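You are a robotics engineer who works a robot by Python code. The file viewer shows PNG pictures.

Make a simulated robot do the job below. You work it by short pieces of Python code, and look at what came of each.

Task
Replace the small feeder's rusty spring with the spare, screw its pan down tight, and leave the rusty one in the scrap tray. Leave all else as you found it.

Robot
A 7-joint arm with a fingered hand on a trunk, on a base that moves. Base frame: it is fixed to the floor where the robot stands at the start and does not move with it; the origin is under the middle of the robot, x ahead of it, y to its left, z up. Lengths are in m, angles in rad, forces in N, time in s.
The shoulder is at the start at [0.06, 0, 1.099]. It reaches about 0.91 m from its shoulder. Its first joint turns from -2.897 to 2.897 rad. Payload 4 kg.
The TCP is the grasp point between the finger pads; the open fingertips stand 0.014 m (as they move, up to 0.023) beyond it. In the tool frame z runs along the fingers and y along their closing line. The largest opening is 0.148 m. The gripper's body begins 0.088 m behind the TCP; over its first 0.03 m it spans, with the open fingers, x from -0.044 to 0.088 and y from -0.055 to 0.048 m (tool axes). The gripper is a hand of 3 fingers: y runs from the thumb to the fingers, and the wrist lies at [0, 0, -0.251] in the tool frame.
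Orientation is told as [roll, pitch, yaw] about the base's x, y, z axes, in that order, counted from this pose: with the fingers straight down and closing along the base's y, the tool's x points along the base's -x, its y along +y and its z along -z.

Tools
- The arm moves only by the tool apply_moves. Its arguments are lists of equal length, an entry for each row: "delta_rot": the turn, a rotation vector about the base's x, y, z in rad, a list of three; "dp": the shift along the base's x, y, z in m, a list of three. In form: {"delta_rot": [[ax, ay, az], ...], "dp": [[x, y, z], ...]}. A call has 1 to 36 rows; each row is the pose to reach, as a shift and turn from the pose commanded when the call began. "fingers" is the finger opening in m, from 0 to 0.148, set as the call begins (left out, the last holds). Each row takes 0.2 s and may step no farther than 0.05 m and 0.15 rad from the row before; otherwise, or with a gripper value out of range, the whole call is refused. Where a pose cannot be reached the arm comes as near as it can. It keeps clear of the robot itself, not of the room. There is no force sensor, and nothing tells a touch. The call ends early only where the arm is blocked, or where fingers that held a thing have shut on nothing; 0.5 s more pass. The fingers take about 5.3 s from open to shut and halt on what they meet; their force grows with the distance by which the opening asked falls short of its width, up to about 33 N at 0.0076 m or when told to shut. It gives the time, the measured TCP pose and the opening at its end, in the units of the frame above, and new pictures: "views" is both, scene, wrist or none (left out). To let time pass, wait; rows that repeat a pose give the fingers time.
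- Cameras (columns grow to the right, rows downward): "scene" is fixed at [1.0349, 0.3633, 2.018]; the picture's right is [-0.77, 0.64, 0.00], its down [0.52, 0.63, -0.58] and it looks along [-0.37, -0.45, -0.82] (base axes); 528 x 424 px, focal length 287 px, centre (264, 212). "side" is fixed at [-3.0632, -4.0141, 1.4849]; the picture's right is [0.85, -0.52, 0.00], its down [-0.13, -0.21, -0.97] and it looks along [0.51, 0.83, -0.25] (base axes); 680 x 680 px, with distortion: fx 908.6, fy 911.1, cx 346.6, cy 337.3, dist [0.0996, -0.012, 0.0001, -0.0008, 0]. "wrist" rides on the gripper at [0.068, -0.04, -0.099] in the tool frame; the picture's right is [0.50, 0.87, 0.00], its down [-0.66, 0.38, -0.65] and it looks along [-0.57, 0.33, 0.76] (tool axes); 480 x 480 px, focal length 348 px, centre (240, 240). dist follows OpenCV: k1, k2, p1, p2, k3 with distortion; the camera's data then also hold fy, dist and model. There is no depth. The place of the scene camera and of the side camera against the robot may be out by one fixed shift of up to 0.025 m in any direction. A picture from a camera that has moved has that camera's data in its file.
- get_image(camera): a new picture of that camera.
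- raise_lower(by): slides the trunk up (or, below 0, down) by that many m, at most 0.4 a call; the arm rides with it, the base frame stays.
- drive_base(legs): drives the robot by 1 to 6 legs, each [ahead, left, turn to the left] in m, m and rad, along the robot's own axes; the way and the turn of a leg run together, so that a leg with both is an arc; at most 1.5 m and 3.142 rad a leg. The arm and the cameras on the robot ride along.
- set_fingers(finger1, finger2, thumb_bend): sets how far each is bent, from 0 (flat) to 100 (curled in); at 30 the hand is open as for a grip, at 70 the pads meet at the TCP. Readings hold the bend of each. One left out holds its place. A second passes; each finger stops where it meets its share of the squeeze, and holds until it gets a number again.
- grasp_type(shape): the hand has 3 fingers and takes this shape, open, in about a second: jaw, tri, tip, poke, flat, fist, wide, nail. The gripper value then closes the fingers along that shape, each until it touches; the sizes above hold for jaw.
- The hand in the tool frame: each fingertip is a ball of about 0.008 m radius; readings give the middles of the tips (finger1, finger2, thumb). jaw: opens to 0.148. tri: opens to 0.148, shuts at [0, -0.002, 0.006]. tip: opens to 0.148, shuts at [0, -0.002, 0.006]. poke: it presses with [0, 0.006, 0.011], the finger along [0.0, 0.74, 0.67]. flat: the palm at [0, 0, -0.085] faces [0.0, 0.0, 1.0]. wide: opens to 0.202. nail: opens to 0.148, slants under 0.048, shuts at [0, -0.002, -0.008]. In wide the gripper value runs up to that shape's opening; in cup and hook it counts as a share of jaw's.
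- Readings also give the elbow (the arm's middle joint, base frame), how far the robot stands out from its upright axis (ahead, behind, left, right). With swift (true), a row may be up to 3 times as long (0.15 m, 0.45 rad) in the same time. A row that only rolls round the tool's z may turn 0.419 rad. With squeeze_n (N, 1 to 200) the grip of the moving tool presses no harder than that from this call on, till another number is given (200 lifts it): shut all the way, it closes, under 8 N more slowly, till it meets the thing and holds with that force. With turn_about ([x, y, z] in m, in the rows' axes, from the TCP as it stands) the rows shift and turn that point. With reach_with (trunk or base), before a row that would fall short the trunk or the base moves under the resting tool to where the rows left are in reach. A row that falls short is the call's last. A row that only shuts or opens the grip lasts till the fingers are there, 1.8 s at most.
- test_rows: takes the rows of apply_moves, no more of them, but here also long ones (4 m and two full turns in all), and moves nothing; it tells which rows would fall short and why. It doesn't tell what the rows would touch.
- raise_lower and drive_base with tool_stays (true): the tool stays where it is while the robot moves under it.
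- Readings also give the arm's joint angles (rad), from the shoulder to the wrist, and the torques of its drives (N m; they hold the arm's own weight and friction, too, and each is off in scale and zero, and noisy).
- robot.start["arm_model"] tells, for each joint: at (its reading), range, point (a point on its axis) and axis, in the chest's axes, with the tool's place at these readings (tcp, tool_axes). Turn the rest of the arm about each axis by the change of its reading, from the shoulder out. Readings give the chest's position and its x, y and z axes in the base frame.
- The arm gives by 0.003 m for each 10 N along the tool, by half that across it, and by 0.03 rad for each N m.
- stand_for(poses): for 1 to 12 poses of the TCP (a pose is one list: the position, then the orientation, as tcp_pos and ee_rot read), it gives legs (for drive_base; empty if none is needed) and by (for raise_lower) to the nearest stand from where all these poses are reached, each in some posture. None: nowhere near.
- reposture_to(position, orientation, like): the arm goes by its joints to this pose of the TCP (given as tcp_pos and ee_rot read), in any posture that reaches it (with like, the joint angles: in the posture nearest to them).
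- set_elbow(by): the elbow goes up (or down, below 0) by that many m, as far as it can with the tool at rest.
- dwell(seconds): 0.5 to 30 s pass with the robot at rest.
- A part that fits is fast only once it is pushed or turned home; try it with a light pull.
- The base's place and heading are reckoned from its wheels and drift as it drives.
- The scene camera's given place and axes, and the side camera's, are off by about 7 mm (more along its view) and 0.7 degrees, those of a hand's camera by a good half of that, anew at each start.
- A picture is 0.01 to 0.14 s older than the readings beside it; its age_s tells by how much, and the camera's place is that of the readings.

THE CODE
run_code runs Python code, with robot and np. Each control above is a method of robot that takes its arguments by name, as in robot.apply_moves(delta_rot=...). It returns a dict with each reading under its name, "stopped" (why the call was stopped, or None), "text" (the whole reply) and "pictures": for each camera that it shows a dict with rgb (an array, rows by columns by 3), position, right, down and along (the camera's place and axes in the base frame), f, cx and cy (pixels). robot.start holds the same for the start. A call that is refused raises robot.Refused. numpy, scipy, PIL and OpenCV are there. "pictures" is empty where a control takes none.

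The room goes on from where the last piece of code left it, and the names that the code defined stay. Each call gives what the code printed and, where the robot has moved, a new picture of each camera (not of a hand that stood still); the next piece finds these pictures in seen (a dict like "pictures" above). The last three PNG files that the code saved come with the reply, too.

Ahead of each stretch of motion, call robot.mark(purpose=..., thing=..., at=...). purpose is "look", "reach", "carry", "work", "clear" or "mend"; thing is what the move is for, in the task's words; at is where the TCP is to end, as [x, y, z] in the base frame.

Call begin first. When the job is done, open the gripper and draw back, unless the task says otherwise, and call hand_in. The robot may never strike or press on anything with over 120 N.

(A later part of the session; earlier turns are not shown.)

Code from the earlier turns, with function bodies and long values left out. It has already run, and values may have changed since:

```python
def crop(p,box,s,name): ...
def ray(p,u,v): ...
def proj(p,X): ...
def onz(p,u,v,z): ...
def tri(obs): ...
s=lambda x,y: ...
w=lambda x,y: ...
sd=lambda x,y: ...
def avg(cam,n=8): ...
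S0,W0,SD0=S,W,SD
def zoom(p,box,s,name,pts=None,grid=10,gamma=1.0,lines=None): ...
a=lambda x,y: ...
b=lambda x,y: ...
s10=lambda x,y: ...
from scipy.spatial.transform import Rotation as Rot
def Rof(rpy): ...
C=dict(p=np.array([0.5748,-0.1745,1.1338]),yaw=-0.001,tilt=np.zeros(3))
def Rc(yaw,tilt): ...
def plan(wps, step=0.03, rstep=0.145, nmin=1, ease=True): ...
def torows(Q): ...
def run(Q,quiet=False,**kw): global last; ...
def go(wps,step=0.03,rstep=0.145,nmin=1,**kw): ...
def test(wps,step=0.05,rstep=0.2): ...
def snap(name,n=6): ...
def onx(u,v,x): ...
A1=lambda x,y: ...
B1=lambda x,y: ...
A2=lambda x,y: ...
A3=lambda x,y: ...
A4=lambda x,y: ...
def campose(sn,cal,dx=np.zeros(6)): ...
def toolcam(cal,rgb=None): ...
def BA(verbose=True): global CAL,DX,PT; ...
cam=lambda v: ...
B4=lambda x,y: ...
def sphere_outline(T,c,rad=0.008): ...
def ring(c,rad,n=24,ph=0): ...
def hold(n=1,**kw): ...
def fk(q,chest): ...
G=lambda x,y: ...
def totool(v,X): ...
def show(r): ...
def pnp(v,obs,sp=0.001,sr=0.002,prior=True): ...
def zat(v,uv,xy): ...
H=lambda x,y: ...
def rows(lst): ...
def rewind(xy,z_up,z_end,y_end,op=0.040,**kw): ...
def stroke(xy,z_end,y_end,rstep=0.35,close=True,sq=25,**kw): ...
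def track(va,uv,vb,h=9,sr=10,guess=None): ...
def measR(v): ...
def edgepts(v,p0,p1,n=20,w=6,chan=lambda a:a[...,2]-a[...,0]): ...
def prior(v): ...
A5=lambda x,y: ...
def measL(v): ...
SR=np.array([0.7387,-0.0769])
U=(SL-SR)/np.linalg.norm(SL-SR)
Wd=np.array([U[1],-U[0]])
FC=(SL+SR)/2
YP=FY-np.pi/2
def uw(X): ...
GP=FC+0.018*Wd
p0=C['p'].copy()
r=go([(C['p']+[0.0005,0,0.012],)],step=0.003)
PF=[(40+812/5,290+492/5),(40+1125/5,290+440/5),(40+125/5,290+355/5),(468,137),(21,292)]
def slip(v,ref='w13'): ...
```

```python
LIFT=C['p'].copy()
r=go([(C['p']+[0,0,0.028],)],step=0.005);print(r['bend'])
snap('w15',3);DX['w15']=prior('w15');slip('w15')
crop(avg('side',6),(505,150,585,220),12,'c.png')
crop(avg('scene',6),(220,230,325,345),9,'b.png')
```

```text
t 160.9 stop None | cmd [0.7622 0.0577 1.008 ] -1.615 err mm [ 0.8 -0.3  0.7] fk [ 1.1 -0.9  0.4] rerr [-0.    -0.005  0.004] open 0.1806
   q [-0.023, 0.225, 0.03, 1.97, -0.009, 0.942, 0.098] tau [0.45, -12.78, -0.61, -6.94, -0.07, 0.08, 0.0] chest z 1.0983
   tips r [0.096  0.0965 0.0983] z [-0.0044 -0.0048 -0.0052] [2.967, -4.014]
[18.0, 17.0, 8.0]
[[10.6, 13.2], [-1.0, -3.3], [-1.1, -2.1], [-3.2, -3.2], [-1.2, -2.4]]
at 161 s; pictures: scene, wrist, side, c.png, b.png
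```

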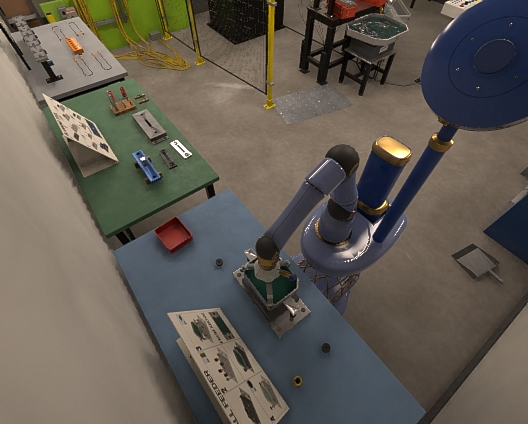

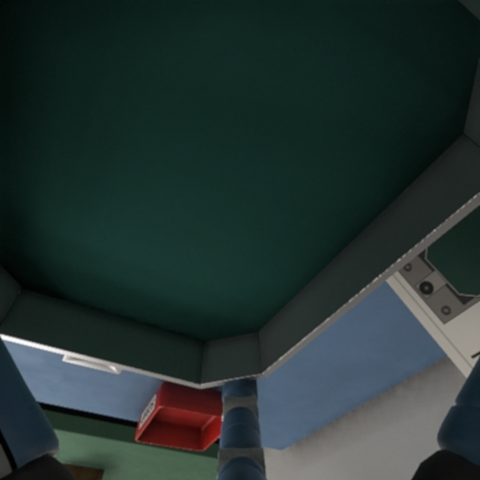

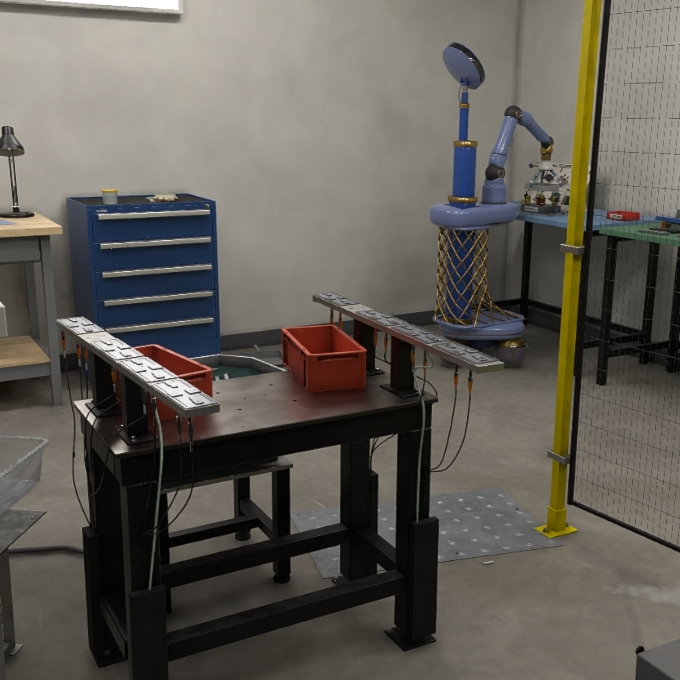

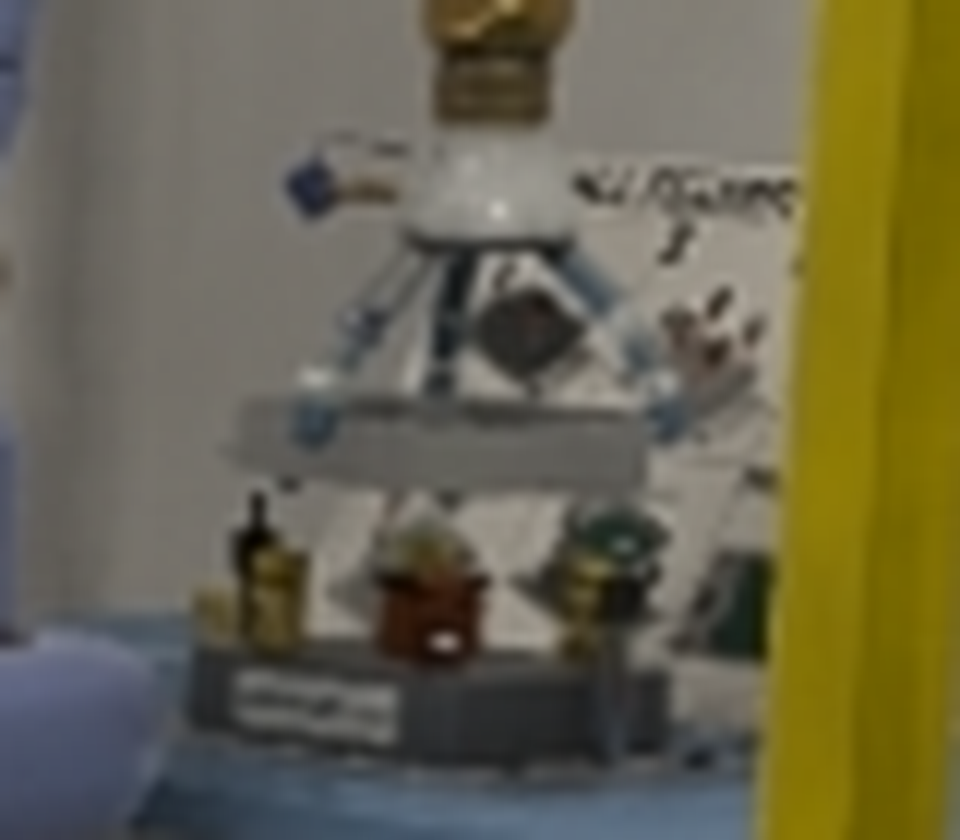

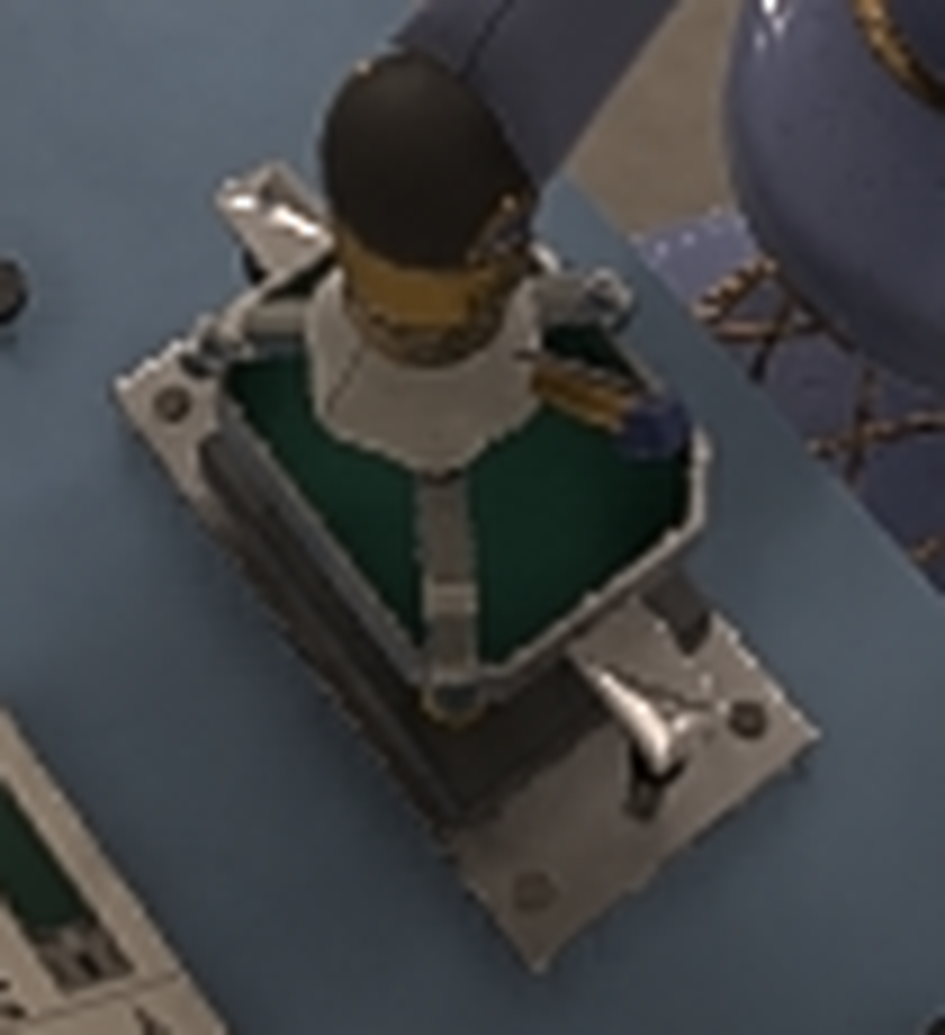

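```python
PP=np.array([0.708,-0.31,0.8705])
def eased(wps,step=0.025,rstep=0.14,k=3):
    Q=plan(wps,step/20,rstep/20);Q=np.r_[[np.r_[C['p'],C['yaw'],C['tilt']]],Q];N=len(Q)-1
    n=int(np.ceil(N/20))+k;v=np.minimum(np.minimum(np.arange(1,n+1),np.arange(n,0,-1))/(k+1),1);s_=np.cumsum(v)/v.sum()*N
    return np.array([[np.interp(t,np.arange(N+1),Q[:,j]) for j in range(7)] for t in s_])
r=run(eased([([0.74,-0.12,1.012],),([0.715,-0.28,0.995],),([0.708,-0.31,0.94],),([0.708,-0.31,0.886],)]))
snap('w16',3);slip('w16')
crop(avg('side',6),(540,160,620,230),12,'c.png')
r=go([([0.708,-0.31,0.875],)],step=0.003)
snap('w17',3);slip('w17')
```

```text
t 165.8 stop None | cmd [ 0.708 -0.31   0.886] -1.615 err mm [-0.9  0.2  1.2] fk [0.6 0.2 0.1] rerr [-0.003 -0.001 -0.004] open 0.1796
   q [0.668, 0.663, -0.173, 1.714, 0.15, 0.775, -0.864] tau [0.71, -18.81, -1.66, -5.87, -0.09, -0.12, -0.02] chest z 1.0986
   tips r [0.0951 0.0965 0.099 ] z [-0.0033 -0.0048 -0.0057] [4.538, -2.967]
[[-2.1, -2.8], [-1.9, -3.3], [-1.9, -2.2], [-3.9, -3.8], [-2.8, -2.4]]
t 166.7 stop None | cmd [ 0.708 -0.31   0.875] -1.615 err mm [-0.9  0.   6.1] fk [ 0.  -0.5  6.1] rerr [-0.005 -0.006 -0.002] open 0.1801
   q [0.672, 0.674, -0.168, 1.717, 0.154, 0.756, -0.869] tau [0.23, -12.51, -0.85, -3.53, -0.07, -0.28, -0.01] chest z 1.0998
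   tips r [0.0962 0.0965 0.099 ] z [-0.0037 -0.0048 -0.0057] [4.538, -2.967]
[[-1.8, -2.1], [-1.7, -2.1], [-1.3, -1.7], [-2.0, -3.4], [-2.4, -2.1]]
at 167 s; pictures: scene, wrist, side, c.png
```

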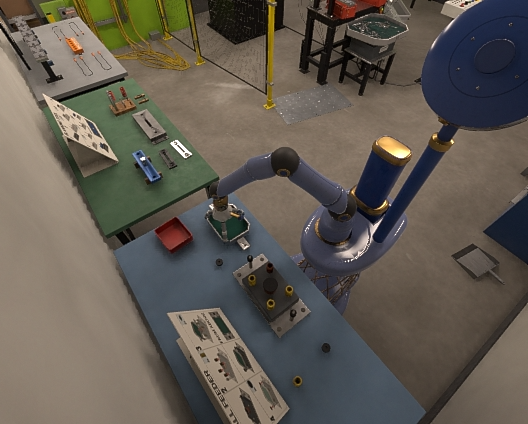

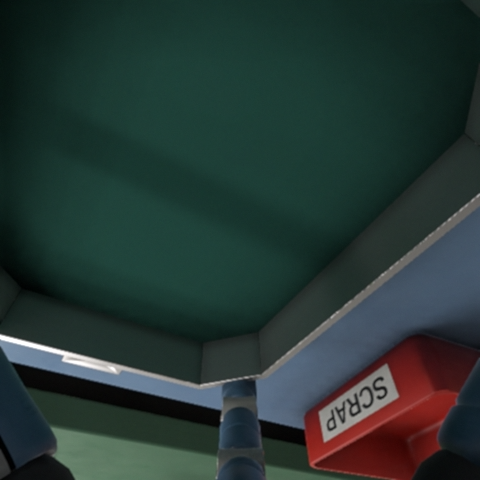

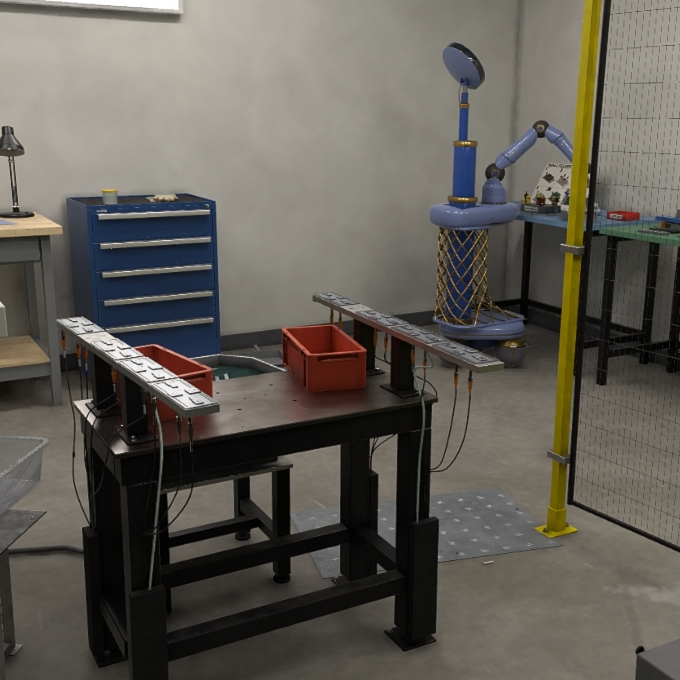

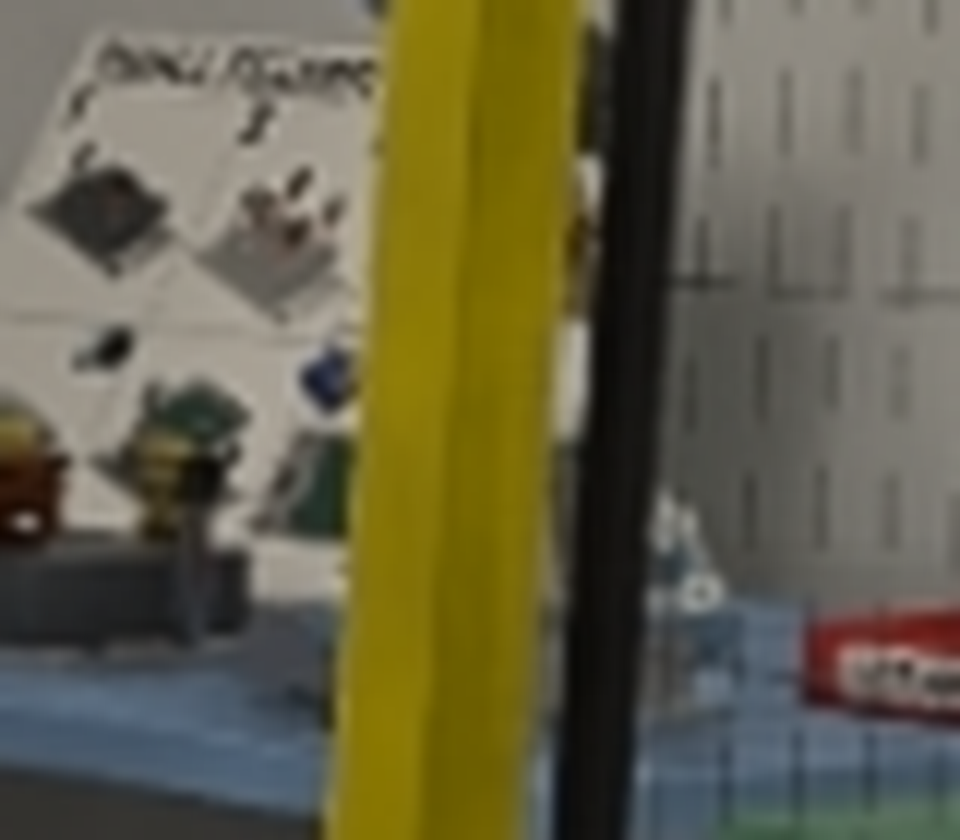

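```python
robot.mark(purpose="clear",thing="small feeder's pan",at=[0.708,-0.31,0.93])
PP=np.array([0.708,-0.31,0.880])
run(rows([(PP-[0,0,0.002],YP),(PP,YP),(PP,YP)]),fingers=0.202)
snap('w18',4);DX['w18']=prior('w18');slip('w18')
Sx=avg('scene',8);zoom(Sx,(230,245,320,340),10,'b.png',gamma=0.7)
off=np.r_[SR,0.9715]-onz(S0,*s10(296,156)[1:],0.9715);print(off)
for uv in [(269.5,267),(252,279.5),(270.5,303.5),(289,290.5)]: X=onz(Sx,*uv,0.951)+off;print(X.round(4),uw(X))
```

```text
t 167.8 stop None | cmd [ 0.708 -0.31   0.88 ] -1.615 err mm [ 0.6 -0.3  0.3] fk [ 1.  -1.   2.1] rerr [-0.004 -0.    -0.002] open 0.1991
   q [0.668, 0.675, -0.171, 1.71, 0.15, 0.766, -0.864] tau [0.07, -15.85, -1.67, -4.64, -0.13, -0.02, 0.08] chest z 1.0995
   tips r [0.1095 0.1091 0.1065] z [-0.0112 -0.0111 -0.0116] [4.538, -2.967]
[[-2.3, -3.1], [-2.3, -3.3], [-1.3, -3.3], [-2.2, -5.3], [-2.4, -4.1]]
[-0.00406612  0.00238252  0.        ]
[0.7028 0.0053 0.951 ] [-0.055  -0.0395]
[0.7895 0.0018 0.951 ] [-0.0547  0.0472]
[0.7947 0.1192 0.951 ] [0.0629 0.0473]
[0.7083 0.1266 0.951 ] [ 0.0664 -0.0394]
at 168 s; pictures: scene, wrist, side, b.png
```

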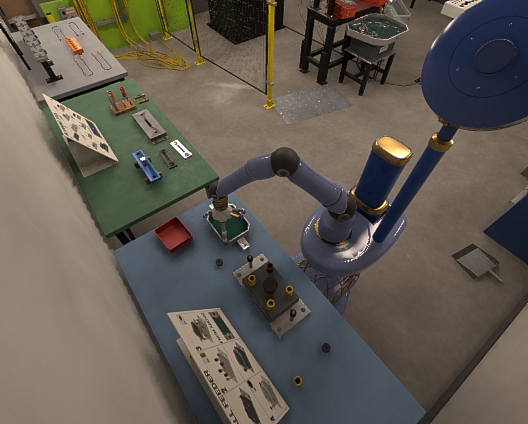

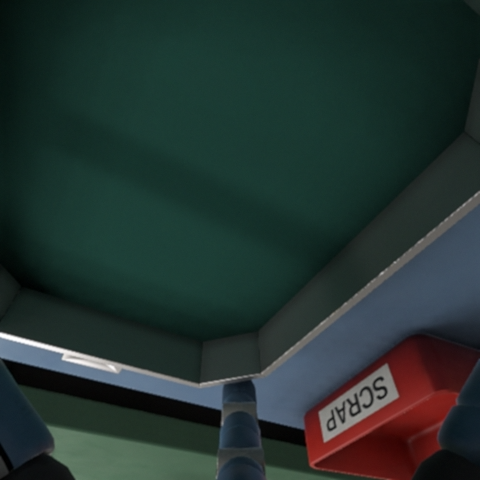

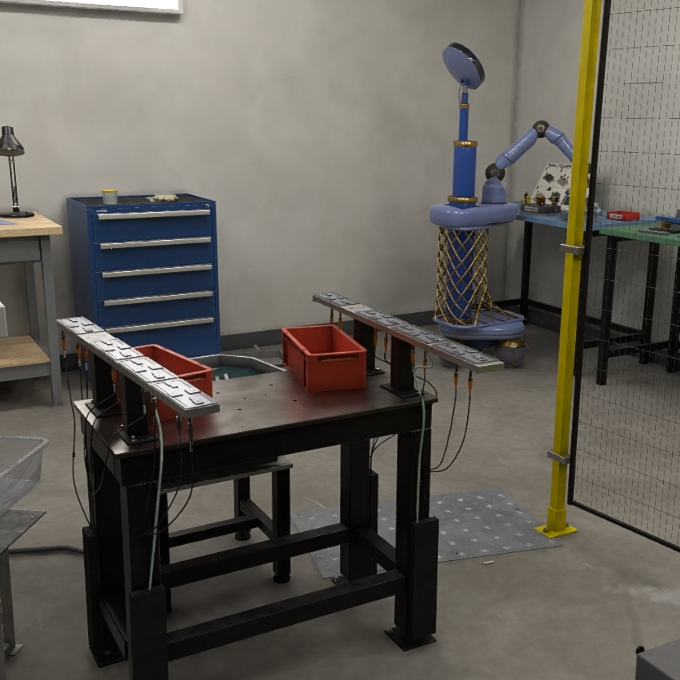

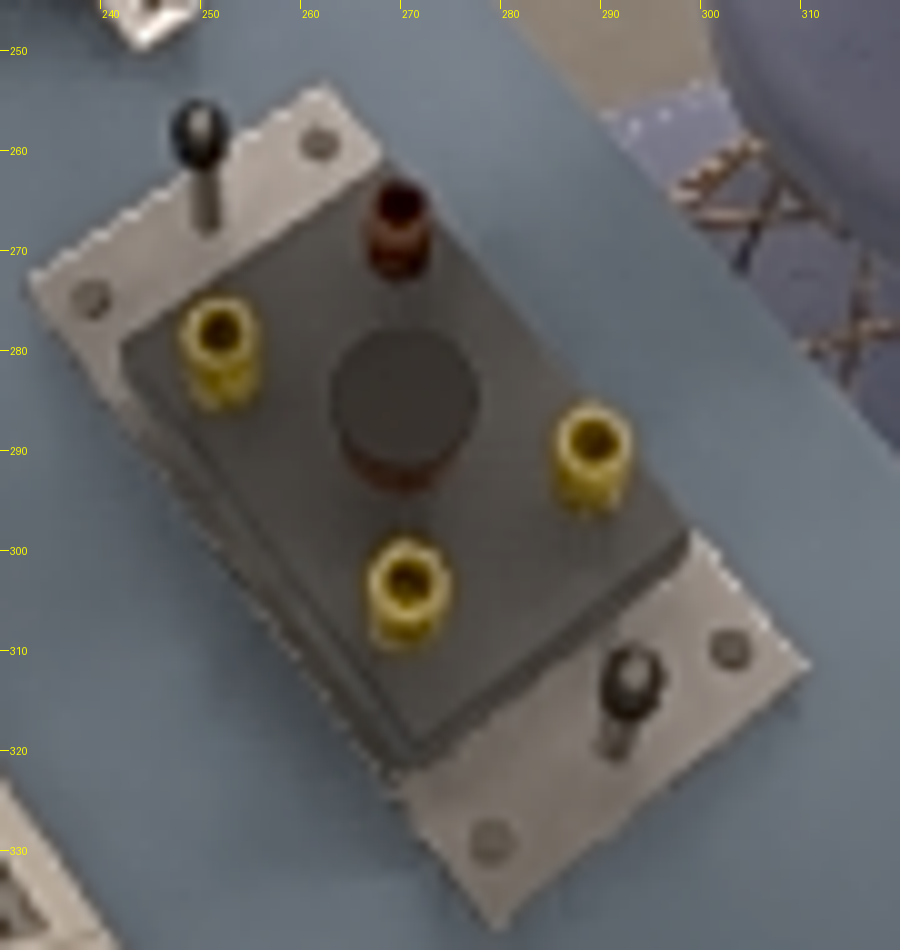

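```python
RS=FC-0.06*U-0.043*Wd
go([([0.708,-0.31,0.91],)],step=0.012)
robot.mark(purpose="reach",thing="rusty spring",at=[RS[0],RS[1],0.943])
r=go([([0.708,-0.29,0.97],),([0.704,-0.2,1.015],-1.45),([0.70,-0.05,1.012],-1.2),(np.r_[RS,0.995],-1.1)],step=0.02,fingers=0.036)
snap('s1');DX['s1']=prior('s1')
zoom(cam('s1'),(120,60,360,280),5,'a.png',gamma=0.7,pts=ring(np.r_[RS,0.951],0.011))
```

```text
t 168.9 stop None | cmd [ 0.708 -0.31   0.91 ] -1.615 err mm [ 0.3 -0.8  0.2] fk [ 2.5 -1.   0.8] rerr [-0.005  0.001 -0.002] open 0.2005
   q [0.661, 0.621, -0.18, 1.696, 0.136, 0.834, -0.853] tau [0.29, -16.01, -1.42, -4.57, -0.13, -0.01, 0.04] chest z 1.0981
   tips r [0.1105 0.1095 0.1076] z [-0.0118 -0.0123 -0.0133] [4.538, -2.967]
t 173.1 stop None | cmd [6.991e-01 5.000e-04 9.950e-01] -1.1 err mm [ 0.2  1.2 -0. ] fk [ 0.8  1.1 -0.7] rerr [-0.003  0.     0.003] open 0.0355
   q [0.188, 0.087, 0.084, 2.203, -0.014, 0.852, -0.569] tau [0.77, -8.87, -0.65, -4.4, -0.04, -0.11, 0.01] chest z 1.0981
   tips r [0.0253 0.0257 0.0257] z [0.0066 0.0063 0.0055] [3.491, -2.443]
at 173 s; pictures: scene, wrist, side, a.png
```

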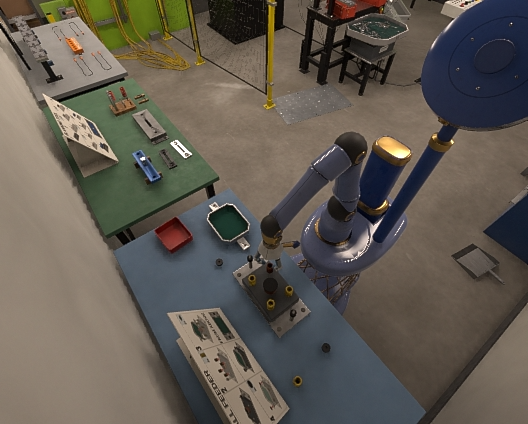

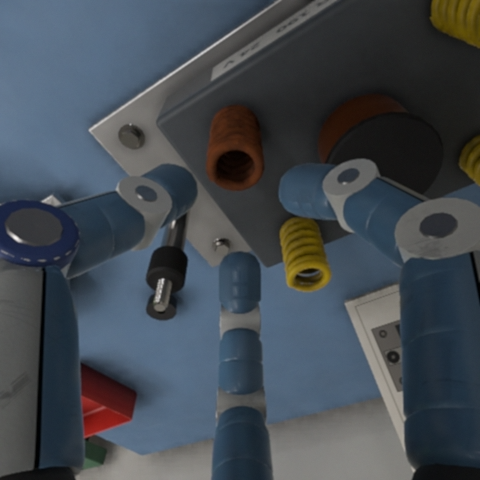

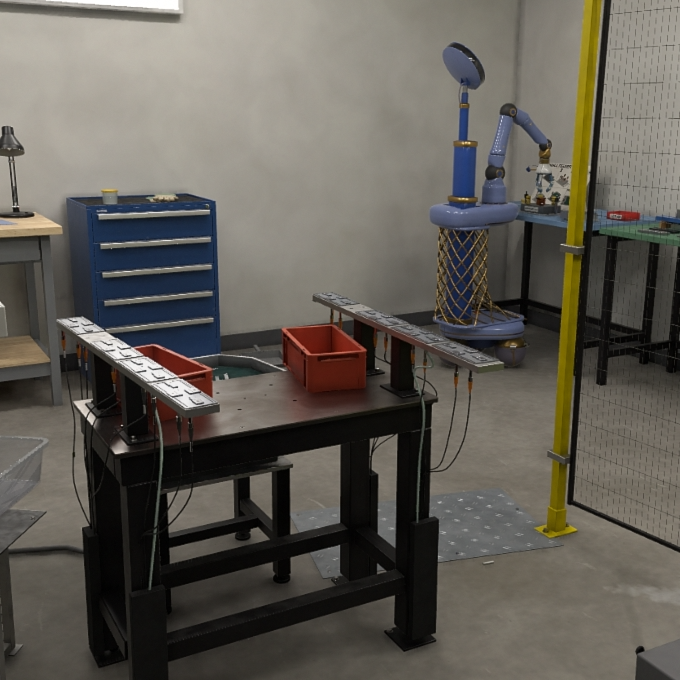

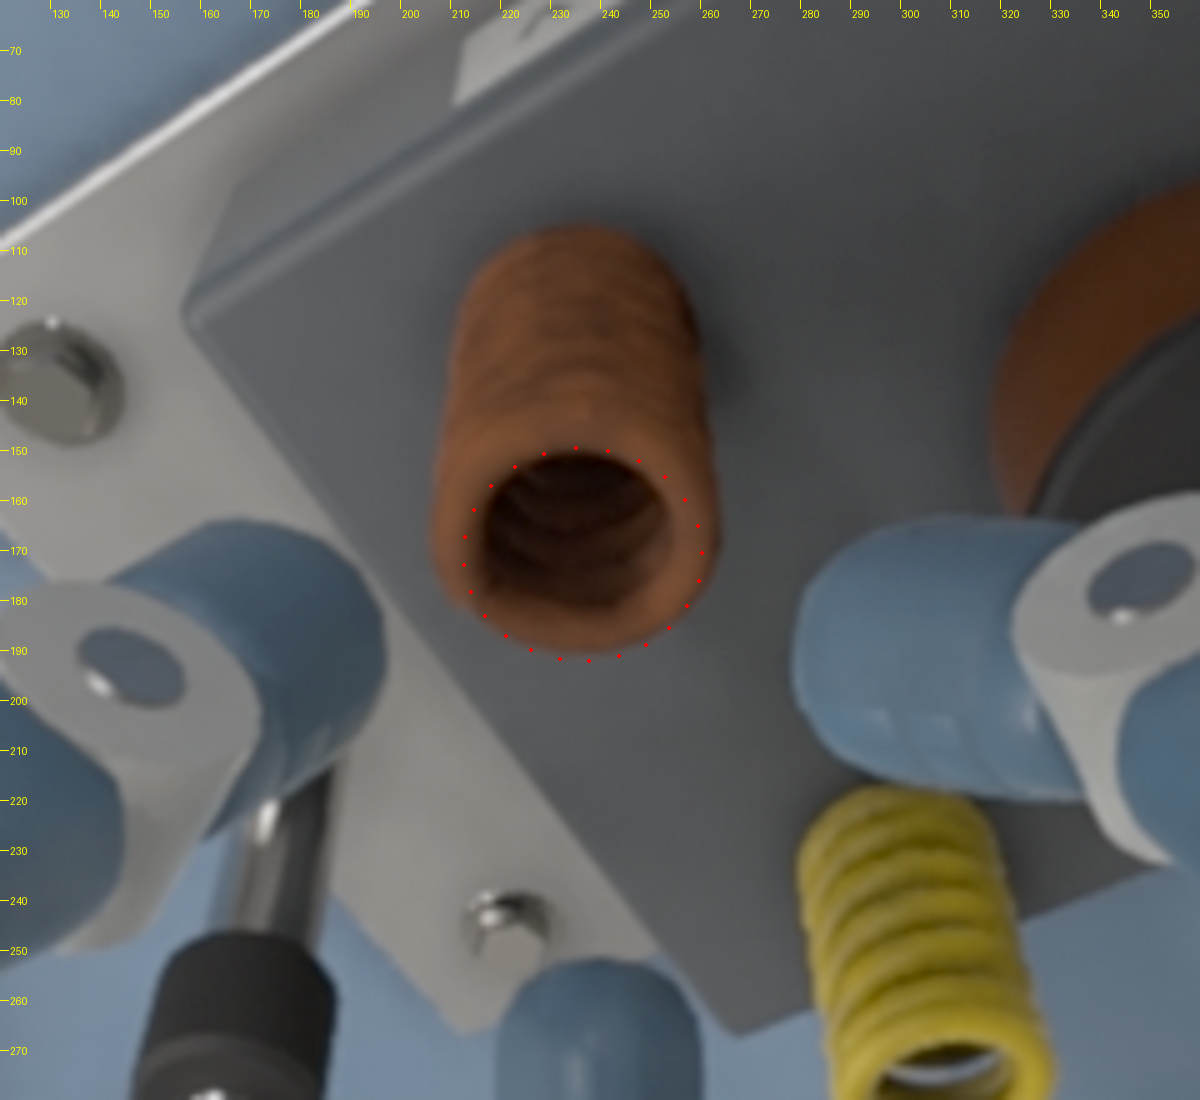

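```python
np.set_printoptions(suppress=True)
zoom(cam('s1'),(80,110,200,330),5,'a.png',gamma=0.7,pts=[PT[k] for k in ['pNR','bNR','bFR','pFR']]+[np.r_[SR,0.9675]])
J1=lambda x,y:(120+x/5,60+y/5)
pnp('s1',dict(pNR=(88.3,130),bNR=J1(55,392),bFR=J1(510,953),pFR=J1(465,1036)))
def axis_from(obs):
    A=[];b_=[]
    for v,uv in obs:
        o,d=ray(cam(v),*uv);n=np.array([-d[1],d[0]])/np.hypot(*d[:2]);A.append(n);b_.append(n@o[:2])
    return np.array(A),np.array(b_)
A_,b_=axis_from([('s1',J1(431,540)),('s1',J1(722,520)),('s1',J1(450,360)),('s1',J1(703,340)),('g5',G(843,615)),('g5',G(1060,640)),('w1',A1(772,635)[1:]),('w1',A1(938,660)[1:])])
sg=np.array([1,-1]*4)[:,None];x,res,*_=np.linalg.lstsq(np.c_[A_,sg],b_,rcond=None);print(x,uw(x[:2]),(np.c_[A_,sg]@x-b_)*1e3)
RS=x[:2];rad=abs(x[2]);o=cam('s1')['position'];dr=(RS-o[:2])/np.linalg.norm(RS-o[:2])
print('top',zat('s1',J1(577,530),RS),zat('s1',J1(577,655),RS+dr*(rad-0.0005)),'bottom',zat('s1',J1(580,222),RS-dr*(rad-0.0005)))
print('block corner',tri([(cam('s1'),*J1(188,320)),(cam('w1'),*A1(760,425)[1:])]),tri([(cam('s1'),*J1(737,1036)),(cam('g1'),*H(50,450))]))
```

```text
s1 prior [ 0.5  1.2 -0.4 -3.2  0.2  3. ] fit [ 0.   2.2 -1.1 -1.9  3.5  7.5] [-0.4 -0.6 -0.5  1.3  0.7 -0.9  0.6 -0.4]
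[ 0.69780575  0.00130763 -0.01352556] [-0.0592 -0.0443] [-0.22756698 -0.13116561  0.35383647 -0.57243497 -0.44805738 -0.2695024
  0.00296917  0.65428426]
top [0.6978 0.0014 0.9455] [ 0.7088 -0.0057  0.9466] bottom [0.6871 0.0087 0.9003]
block corner (array([ 0.6728, -0.0359,  0.8967]), [array([-0.1, -0.3]), array([-0.1,  0.1])]) (array([ 0.8096, -0.041 ,  0.8951]), [array([0.2, 0.2]), array([ 0.4, -0.2])])
at 173 s; pictures: a.png
```

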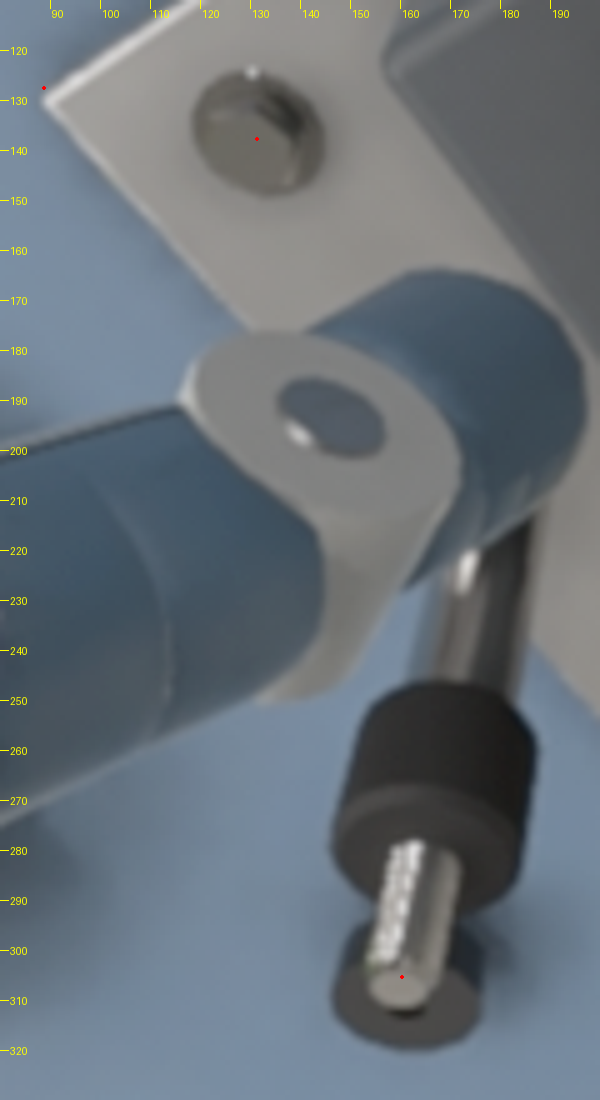

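```python
RS=np.array([0.698,0.0005])
r=go([(np.r_[RS,0.965],),(np.r_[RS,0.940],)],step=0.012)
snap('s2');DX['s2']=prior('s2')
r=hold(1,fingers=0.0,squeeze_n=20)
snap('s3');DX['s3']=prior('s3')
robot.mark(purpose="carry",thing="rusty spring",at=[0.91,-0.42,0.9])
r=go([(np.r_[RS,0.952],)],step=0.004)
snap('s4');DX['s4']=prior('s4')
zoom(cam('s2'),(140,120,340,300),5,'a.png',gamma=0.7,pts=ring(np.r_[RS,0.946],0.0135))
zoom(cam('s3'),(140,120,340,300),5,'b.png',gamma=0.7)
zoom(cam('s4'),(140,120,340,300),5,'c.png',gamma=0.7)
```

```text
t 174.5 stop None | cmd [0.698  0.0005 0.94  ] -1.1 err mm [-1.2 -0.9  0.6] fk [0.6 0.1 0.1] rerr [-0.002  0.002  0.002] open 0.0355
   q [0.185, 0.199, 0.079, 2.271, -0.028, 0.674, -0.559] tau [0.26, -9.83, -0.42, -4.13, -0.04, -0.1, 0.02] chest z 1.0981
   tips r [0.0253 0.0257 0.0257] z [0.0066 0.0063 0.0055] [4.712, -3.491]
t 175.8 stop None | cmd [0.698  0.0005 0.94  ] -1.1 err mm [-1.1 -0.8  0.6] fk [ 0.6  0.1 -0.1] rerr [-0.002  0.001  0.003] open 0.0247
   q [0.185, 0.199, 0.079, 2.272, -0.028, 0.672, -0.56] tau [0.46, -9.43, -0.42, -4.07, -0.09, -0.06, 0.03] chest z 1.0981
   tips r [0.0187 0.0195 0.0178] z [0.0061 0.0046 0.0044] [4.712, -3.491]
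t 176.9 stop None | cmd [0.698  0.0005 0.952 ] -1.1 err mm [-0.4 -0.4  0.6] fk [ 0.7 -0.3 -0.7] rerr [-0.001  0.001  0.001] open 0.0239
   q [0.187, 0.173, 0.079, 2.26, -0.023, 0.71, -0.564] tau [0.19, -9.0, -0.68, -4.88, -0.1, -0.06, 0.05] chest z 1.0981
   tips r [0.0187 0.0195 0.0167] z [0.0061 0.0046 0.0046] [3.665, -3.491]
at 177 s; pictures: scene, wrist, side, a.png, b.png, c.png
```

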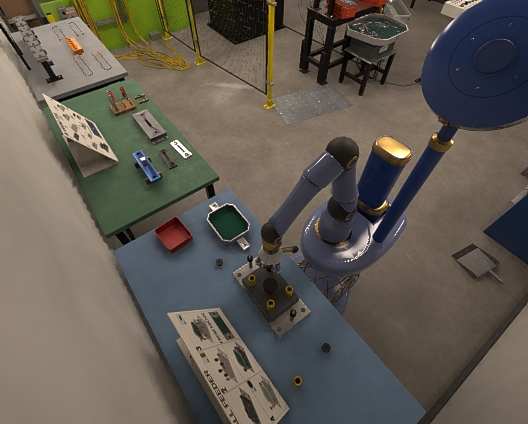

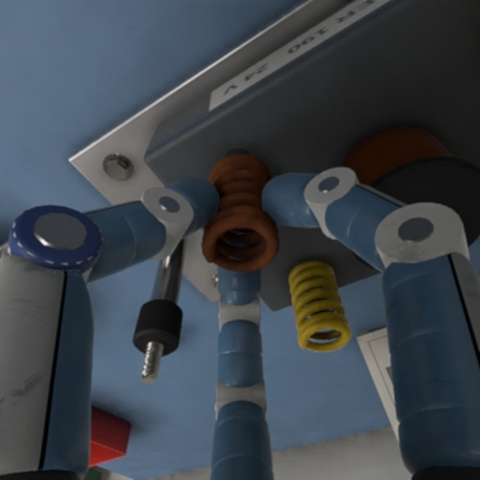

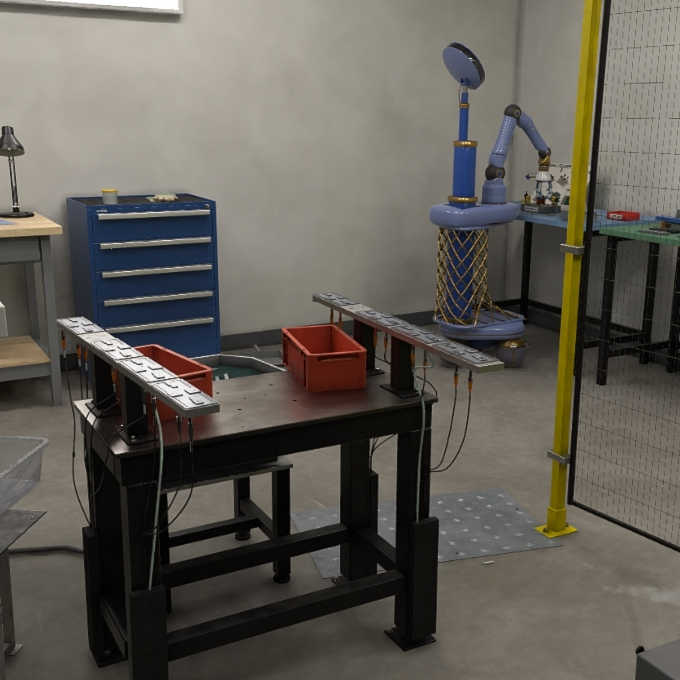

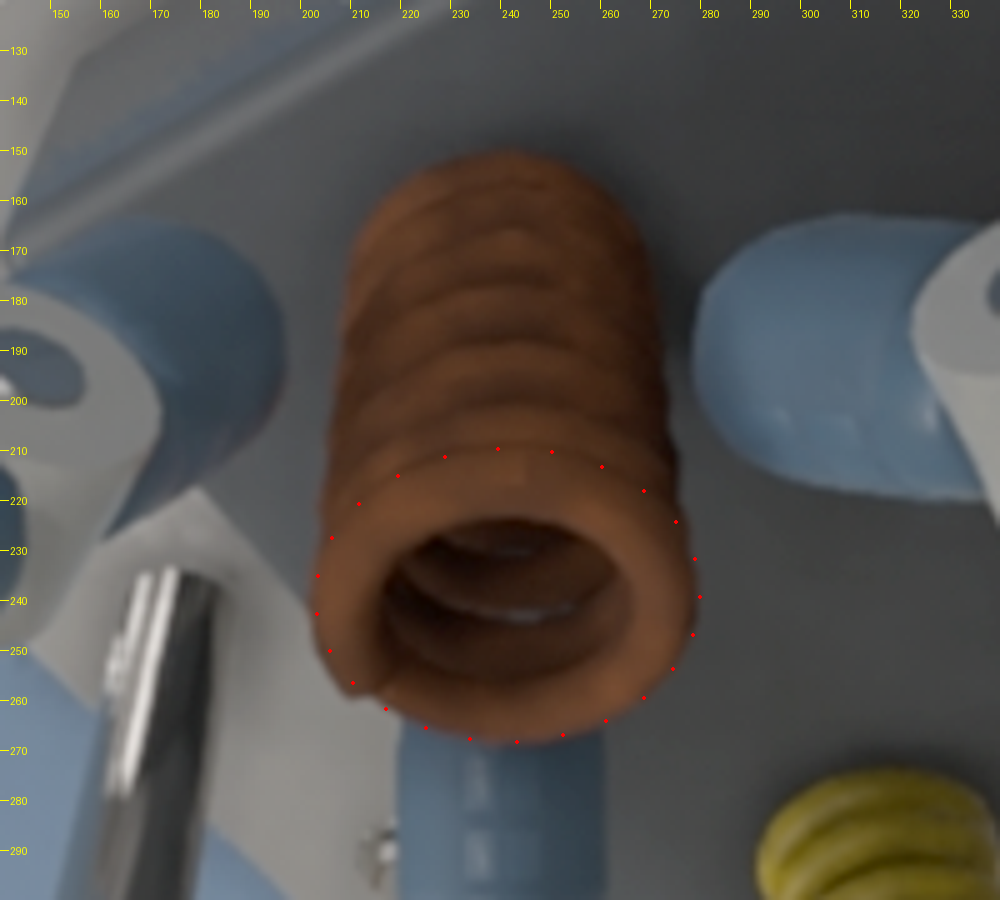

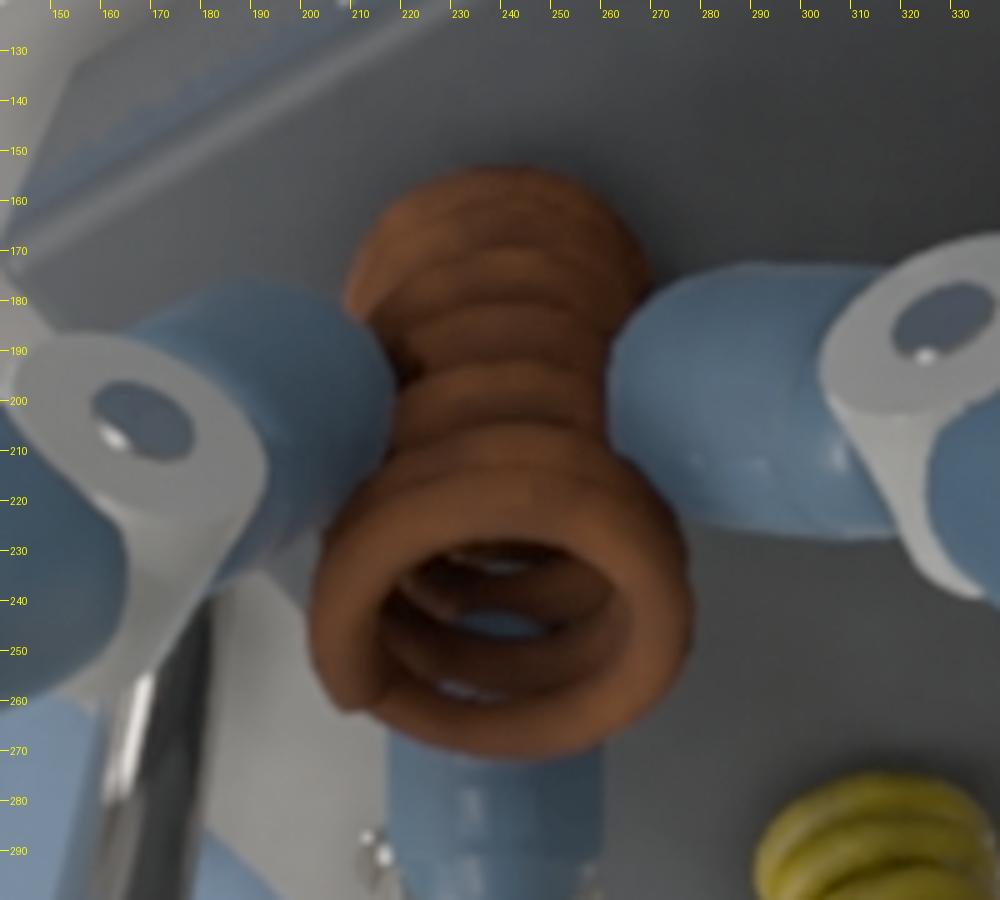

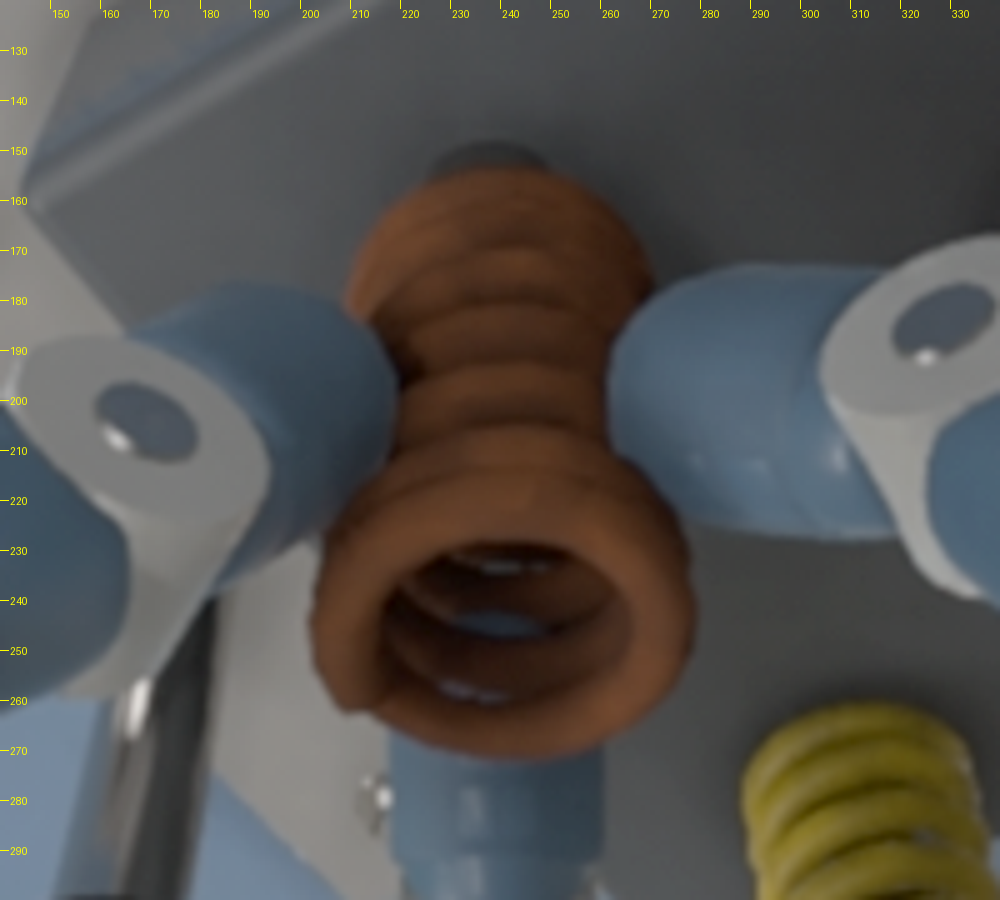

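```python
r=go([(np.r_[RS,0.99],)],step=0.013)
snap('s5');DX['s5']=prior('s5')
zoom(cam('s5'),(170,80,310,200),7,'a.png',gamma=0.6,pts=ring(np.r_[RS,0.898],0.008))
zoom(cam('w6'),(130,355,250,450),8,'b.png',gamma=0.7)
zoom(S0,(145,205,205,265),14,'c.png',gamma=0.7)
def tiltv(deg,xy):
    d=np.array(xy)-[0.368,0.038];d/=np.linalg.norm(d);return np.radians(deg)*np.array([d[1],-d[0],0])
for deg in [10,14,18]:
    tv=tiltv(deg,[0.905,-0.41]);zt_=Rot.from_rotvec(tv).apply([0,0,-1.]);tp=np.array([0.905,-0.41,0.857])-0.041*zt_;print(deg,tp,zt_)
    test([([0.78,-0.2,1.02],),(tp-0.06*zt_,-1.1,tv),(tp,-1.1,tv)])
```

```text
t 178.0 stop None | cmd [0.698  0.0005 0.99  ] -1.1 err mm [ 0.7 -0.6 -0.4] fk [ 2.1  0.2 -0.8] rerr [-0.001 -0.001  0.003] open 0.0243
   q [0.188, 0.096, 0.08, 2.211, -0.012, 0.834, -0.574] tau [0.27, -8.33, -0.77, -5.11, -0.08, -0.05, 0.04] chest z 1.0981
   tips r [0.0187 0.0195 0.0167] z [0.0061 0.0046 0.0046] [3.665, -2.443]
10 [ 0.89953309 -0.40543916  0.89737712] [ 0.13333915 -0.11124011 -0.98480775]
every row is in reach
fingertips at the last pose, as now bent (base frame): [[0.901, -0.388, 0.891], [0.917, -0.417, 0.896], [0.885, -0.414, 0.891]]
14 [ 0.89738366 -0.40364596  0.89678212] [ 0.18576446 -0.15497668 -0.97029573]
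every row is in reach
fingertips at the last pose, as now bent (base frame): [[0.9, -0.387, 0.889], [0.915, -0.415, 0.897], [0.884, -0.413, 0.89]]
18 [ 0.89527133 -0.40188371  0.89599332] [ 0.23728474 -0.19795822 -0.95105652]
every row is in reach
fingertips at the last pose, as now bent (base frame): [[0.898, -0.386, 0.888], [0.913, -0.413, 0.897], [0.882, -0.411, 0.889]]
at 178 s; pictures: scene, wrist, side, a.png, b.png, c.png
```

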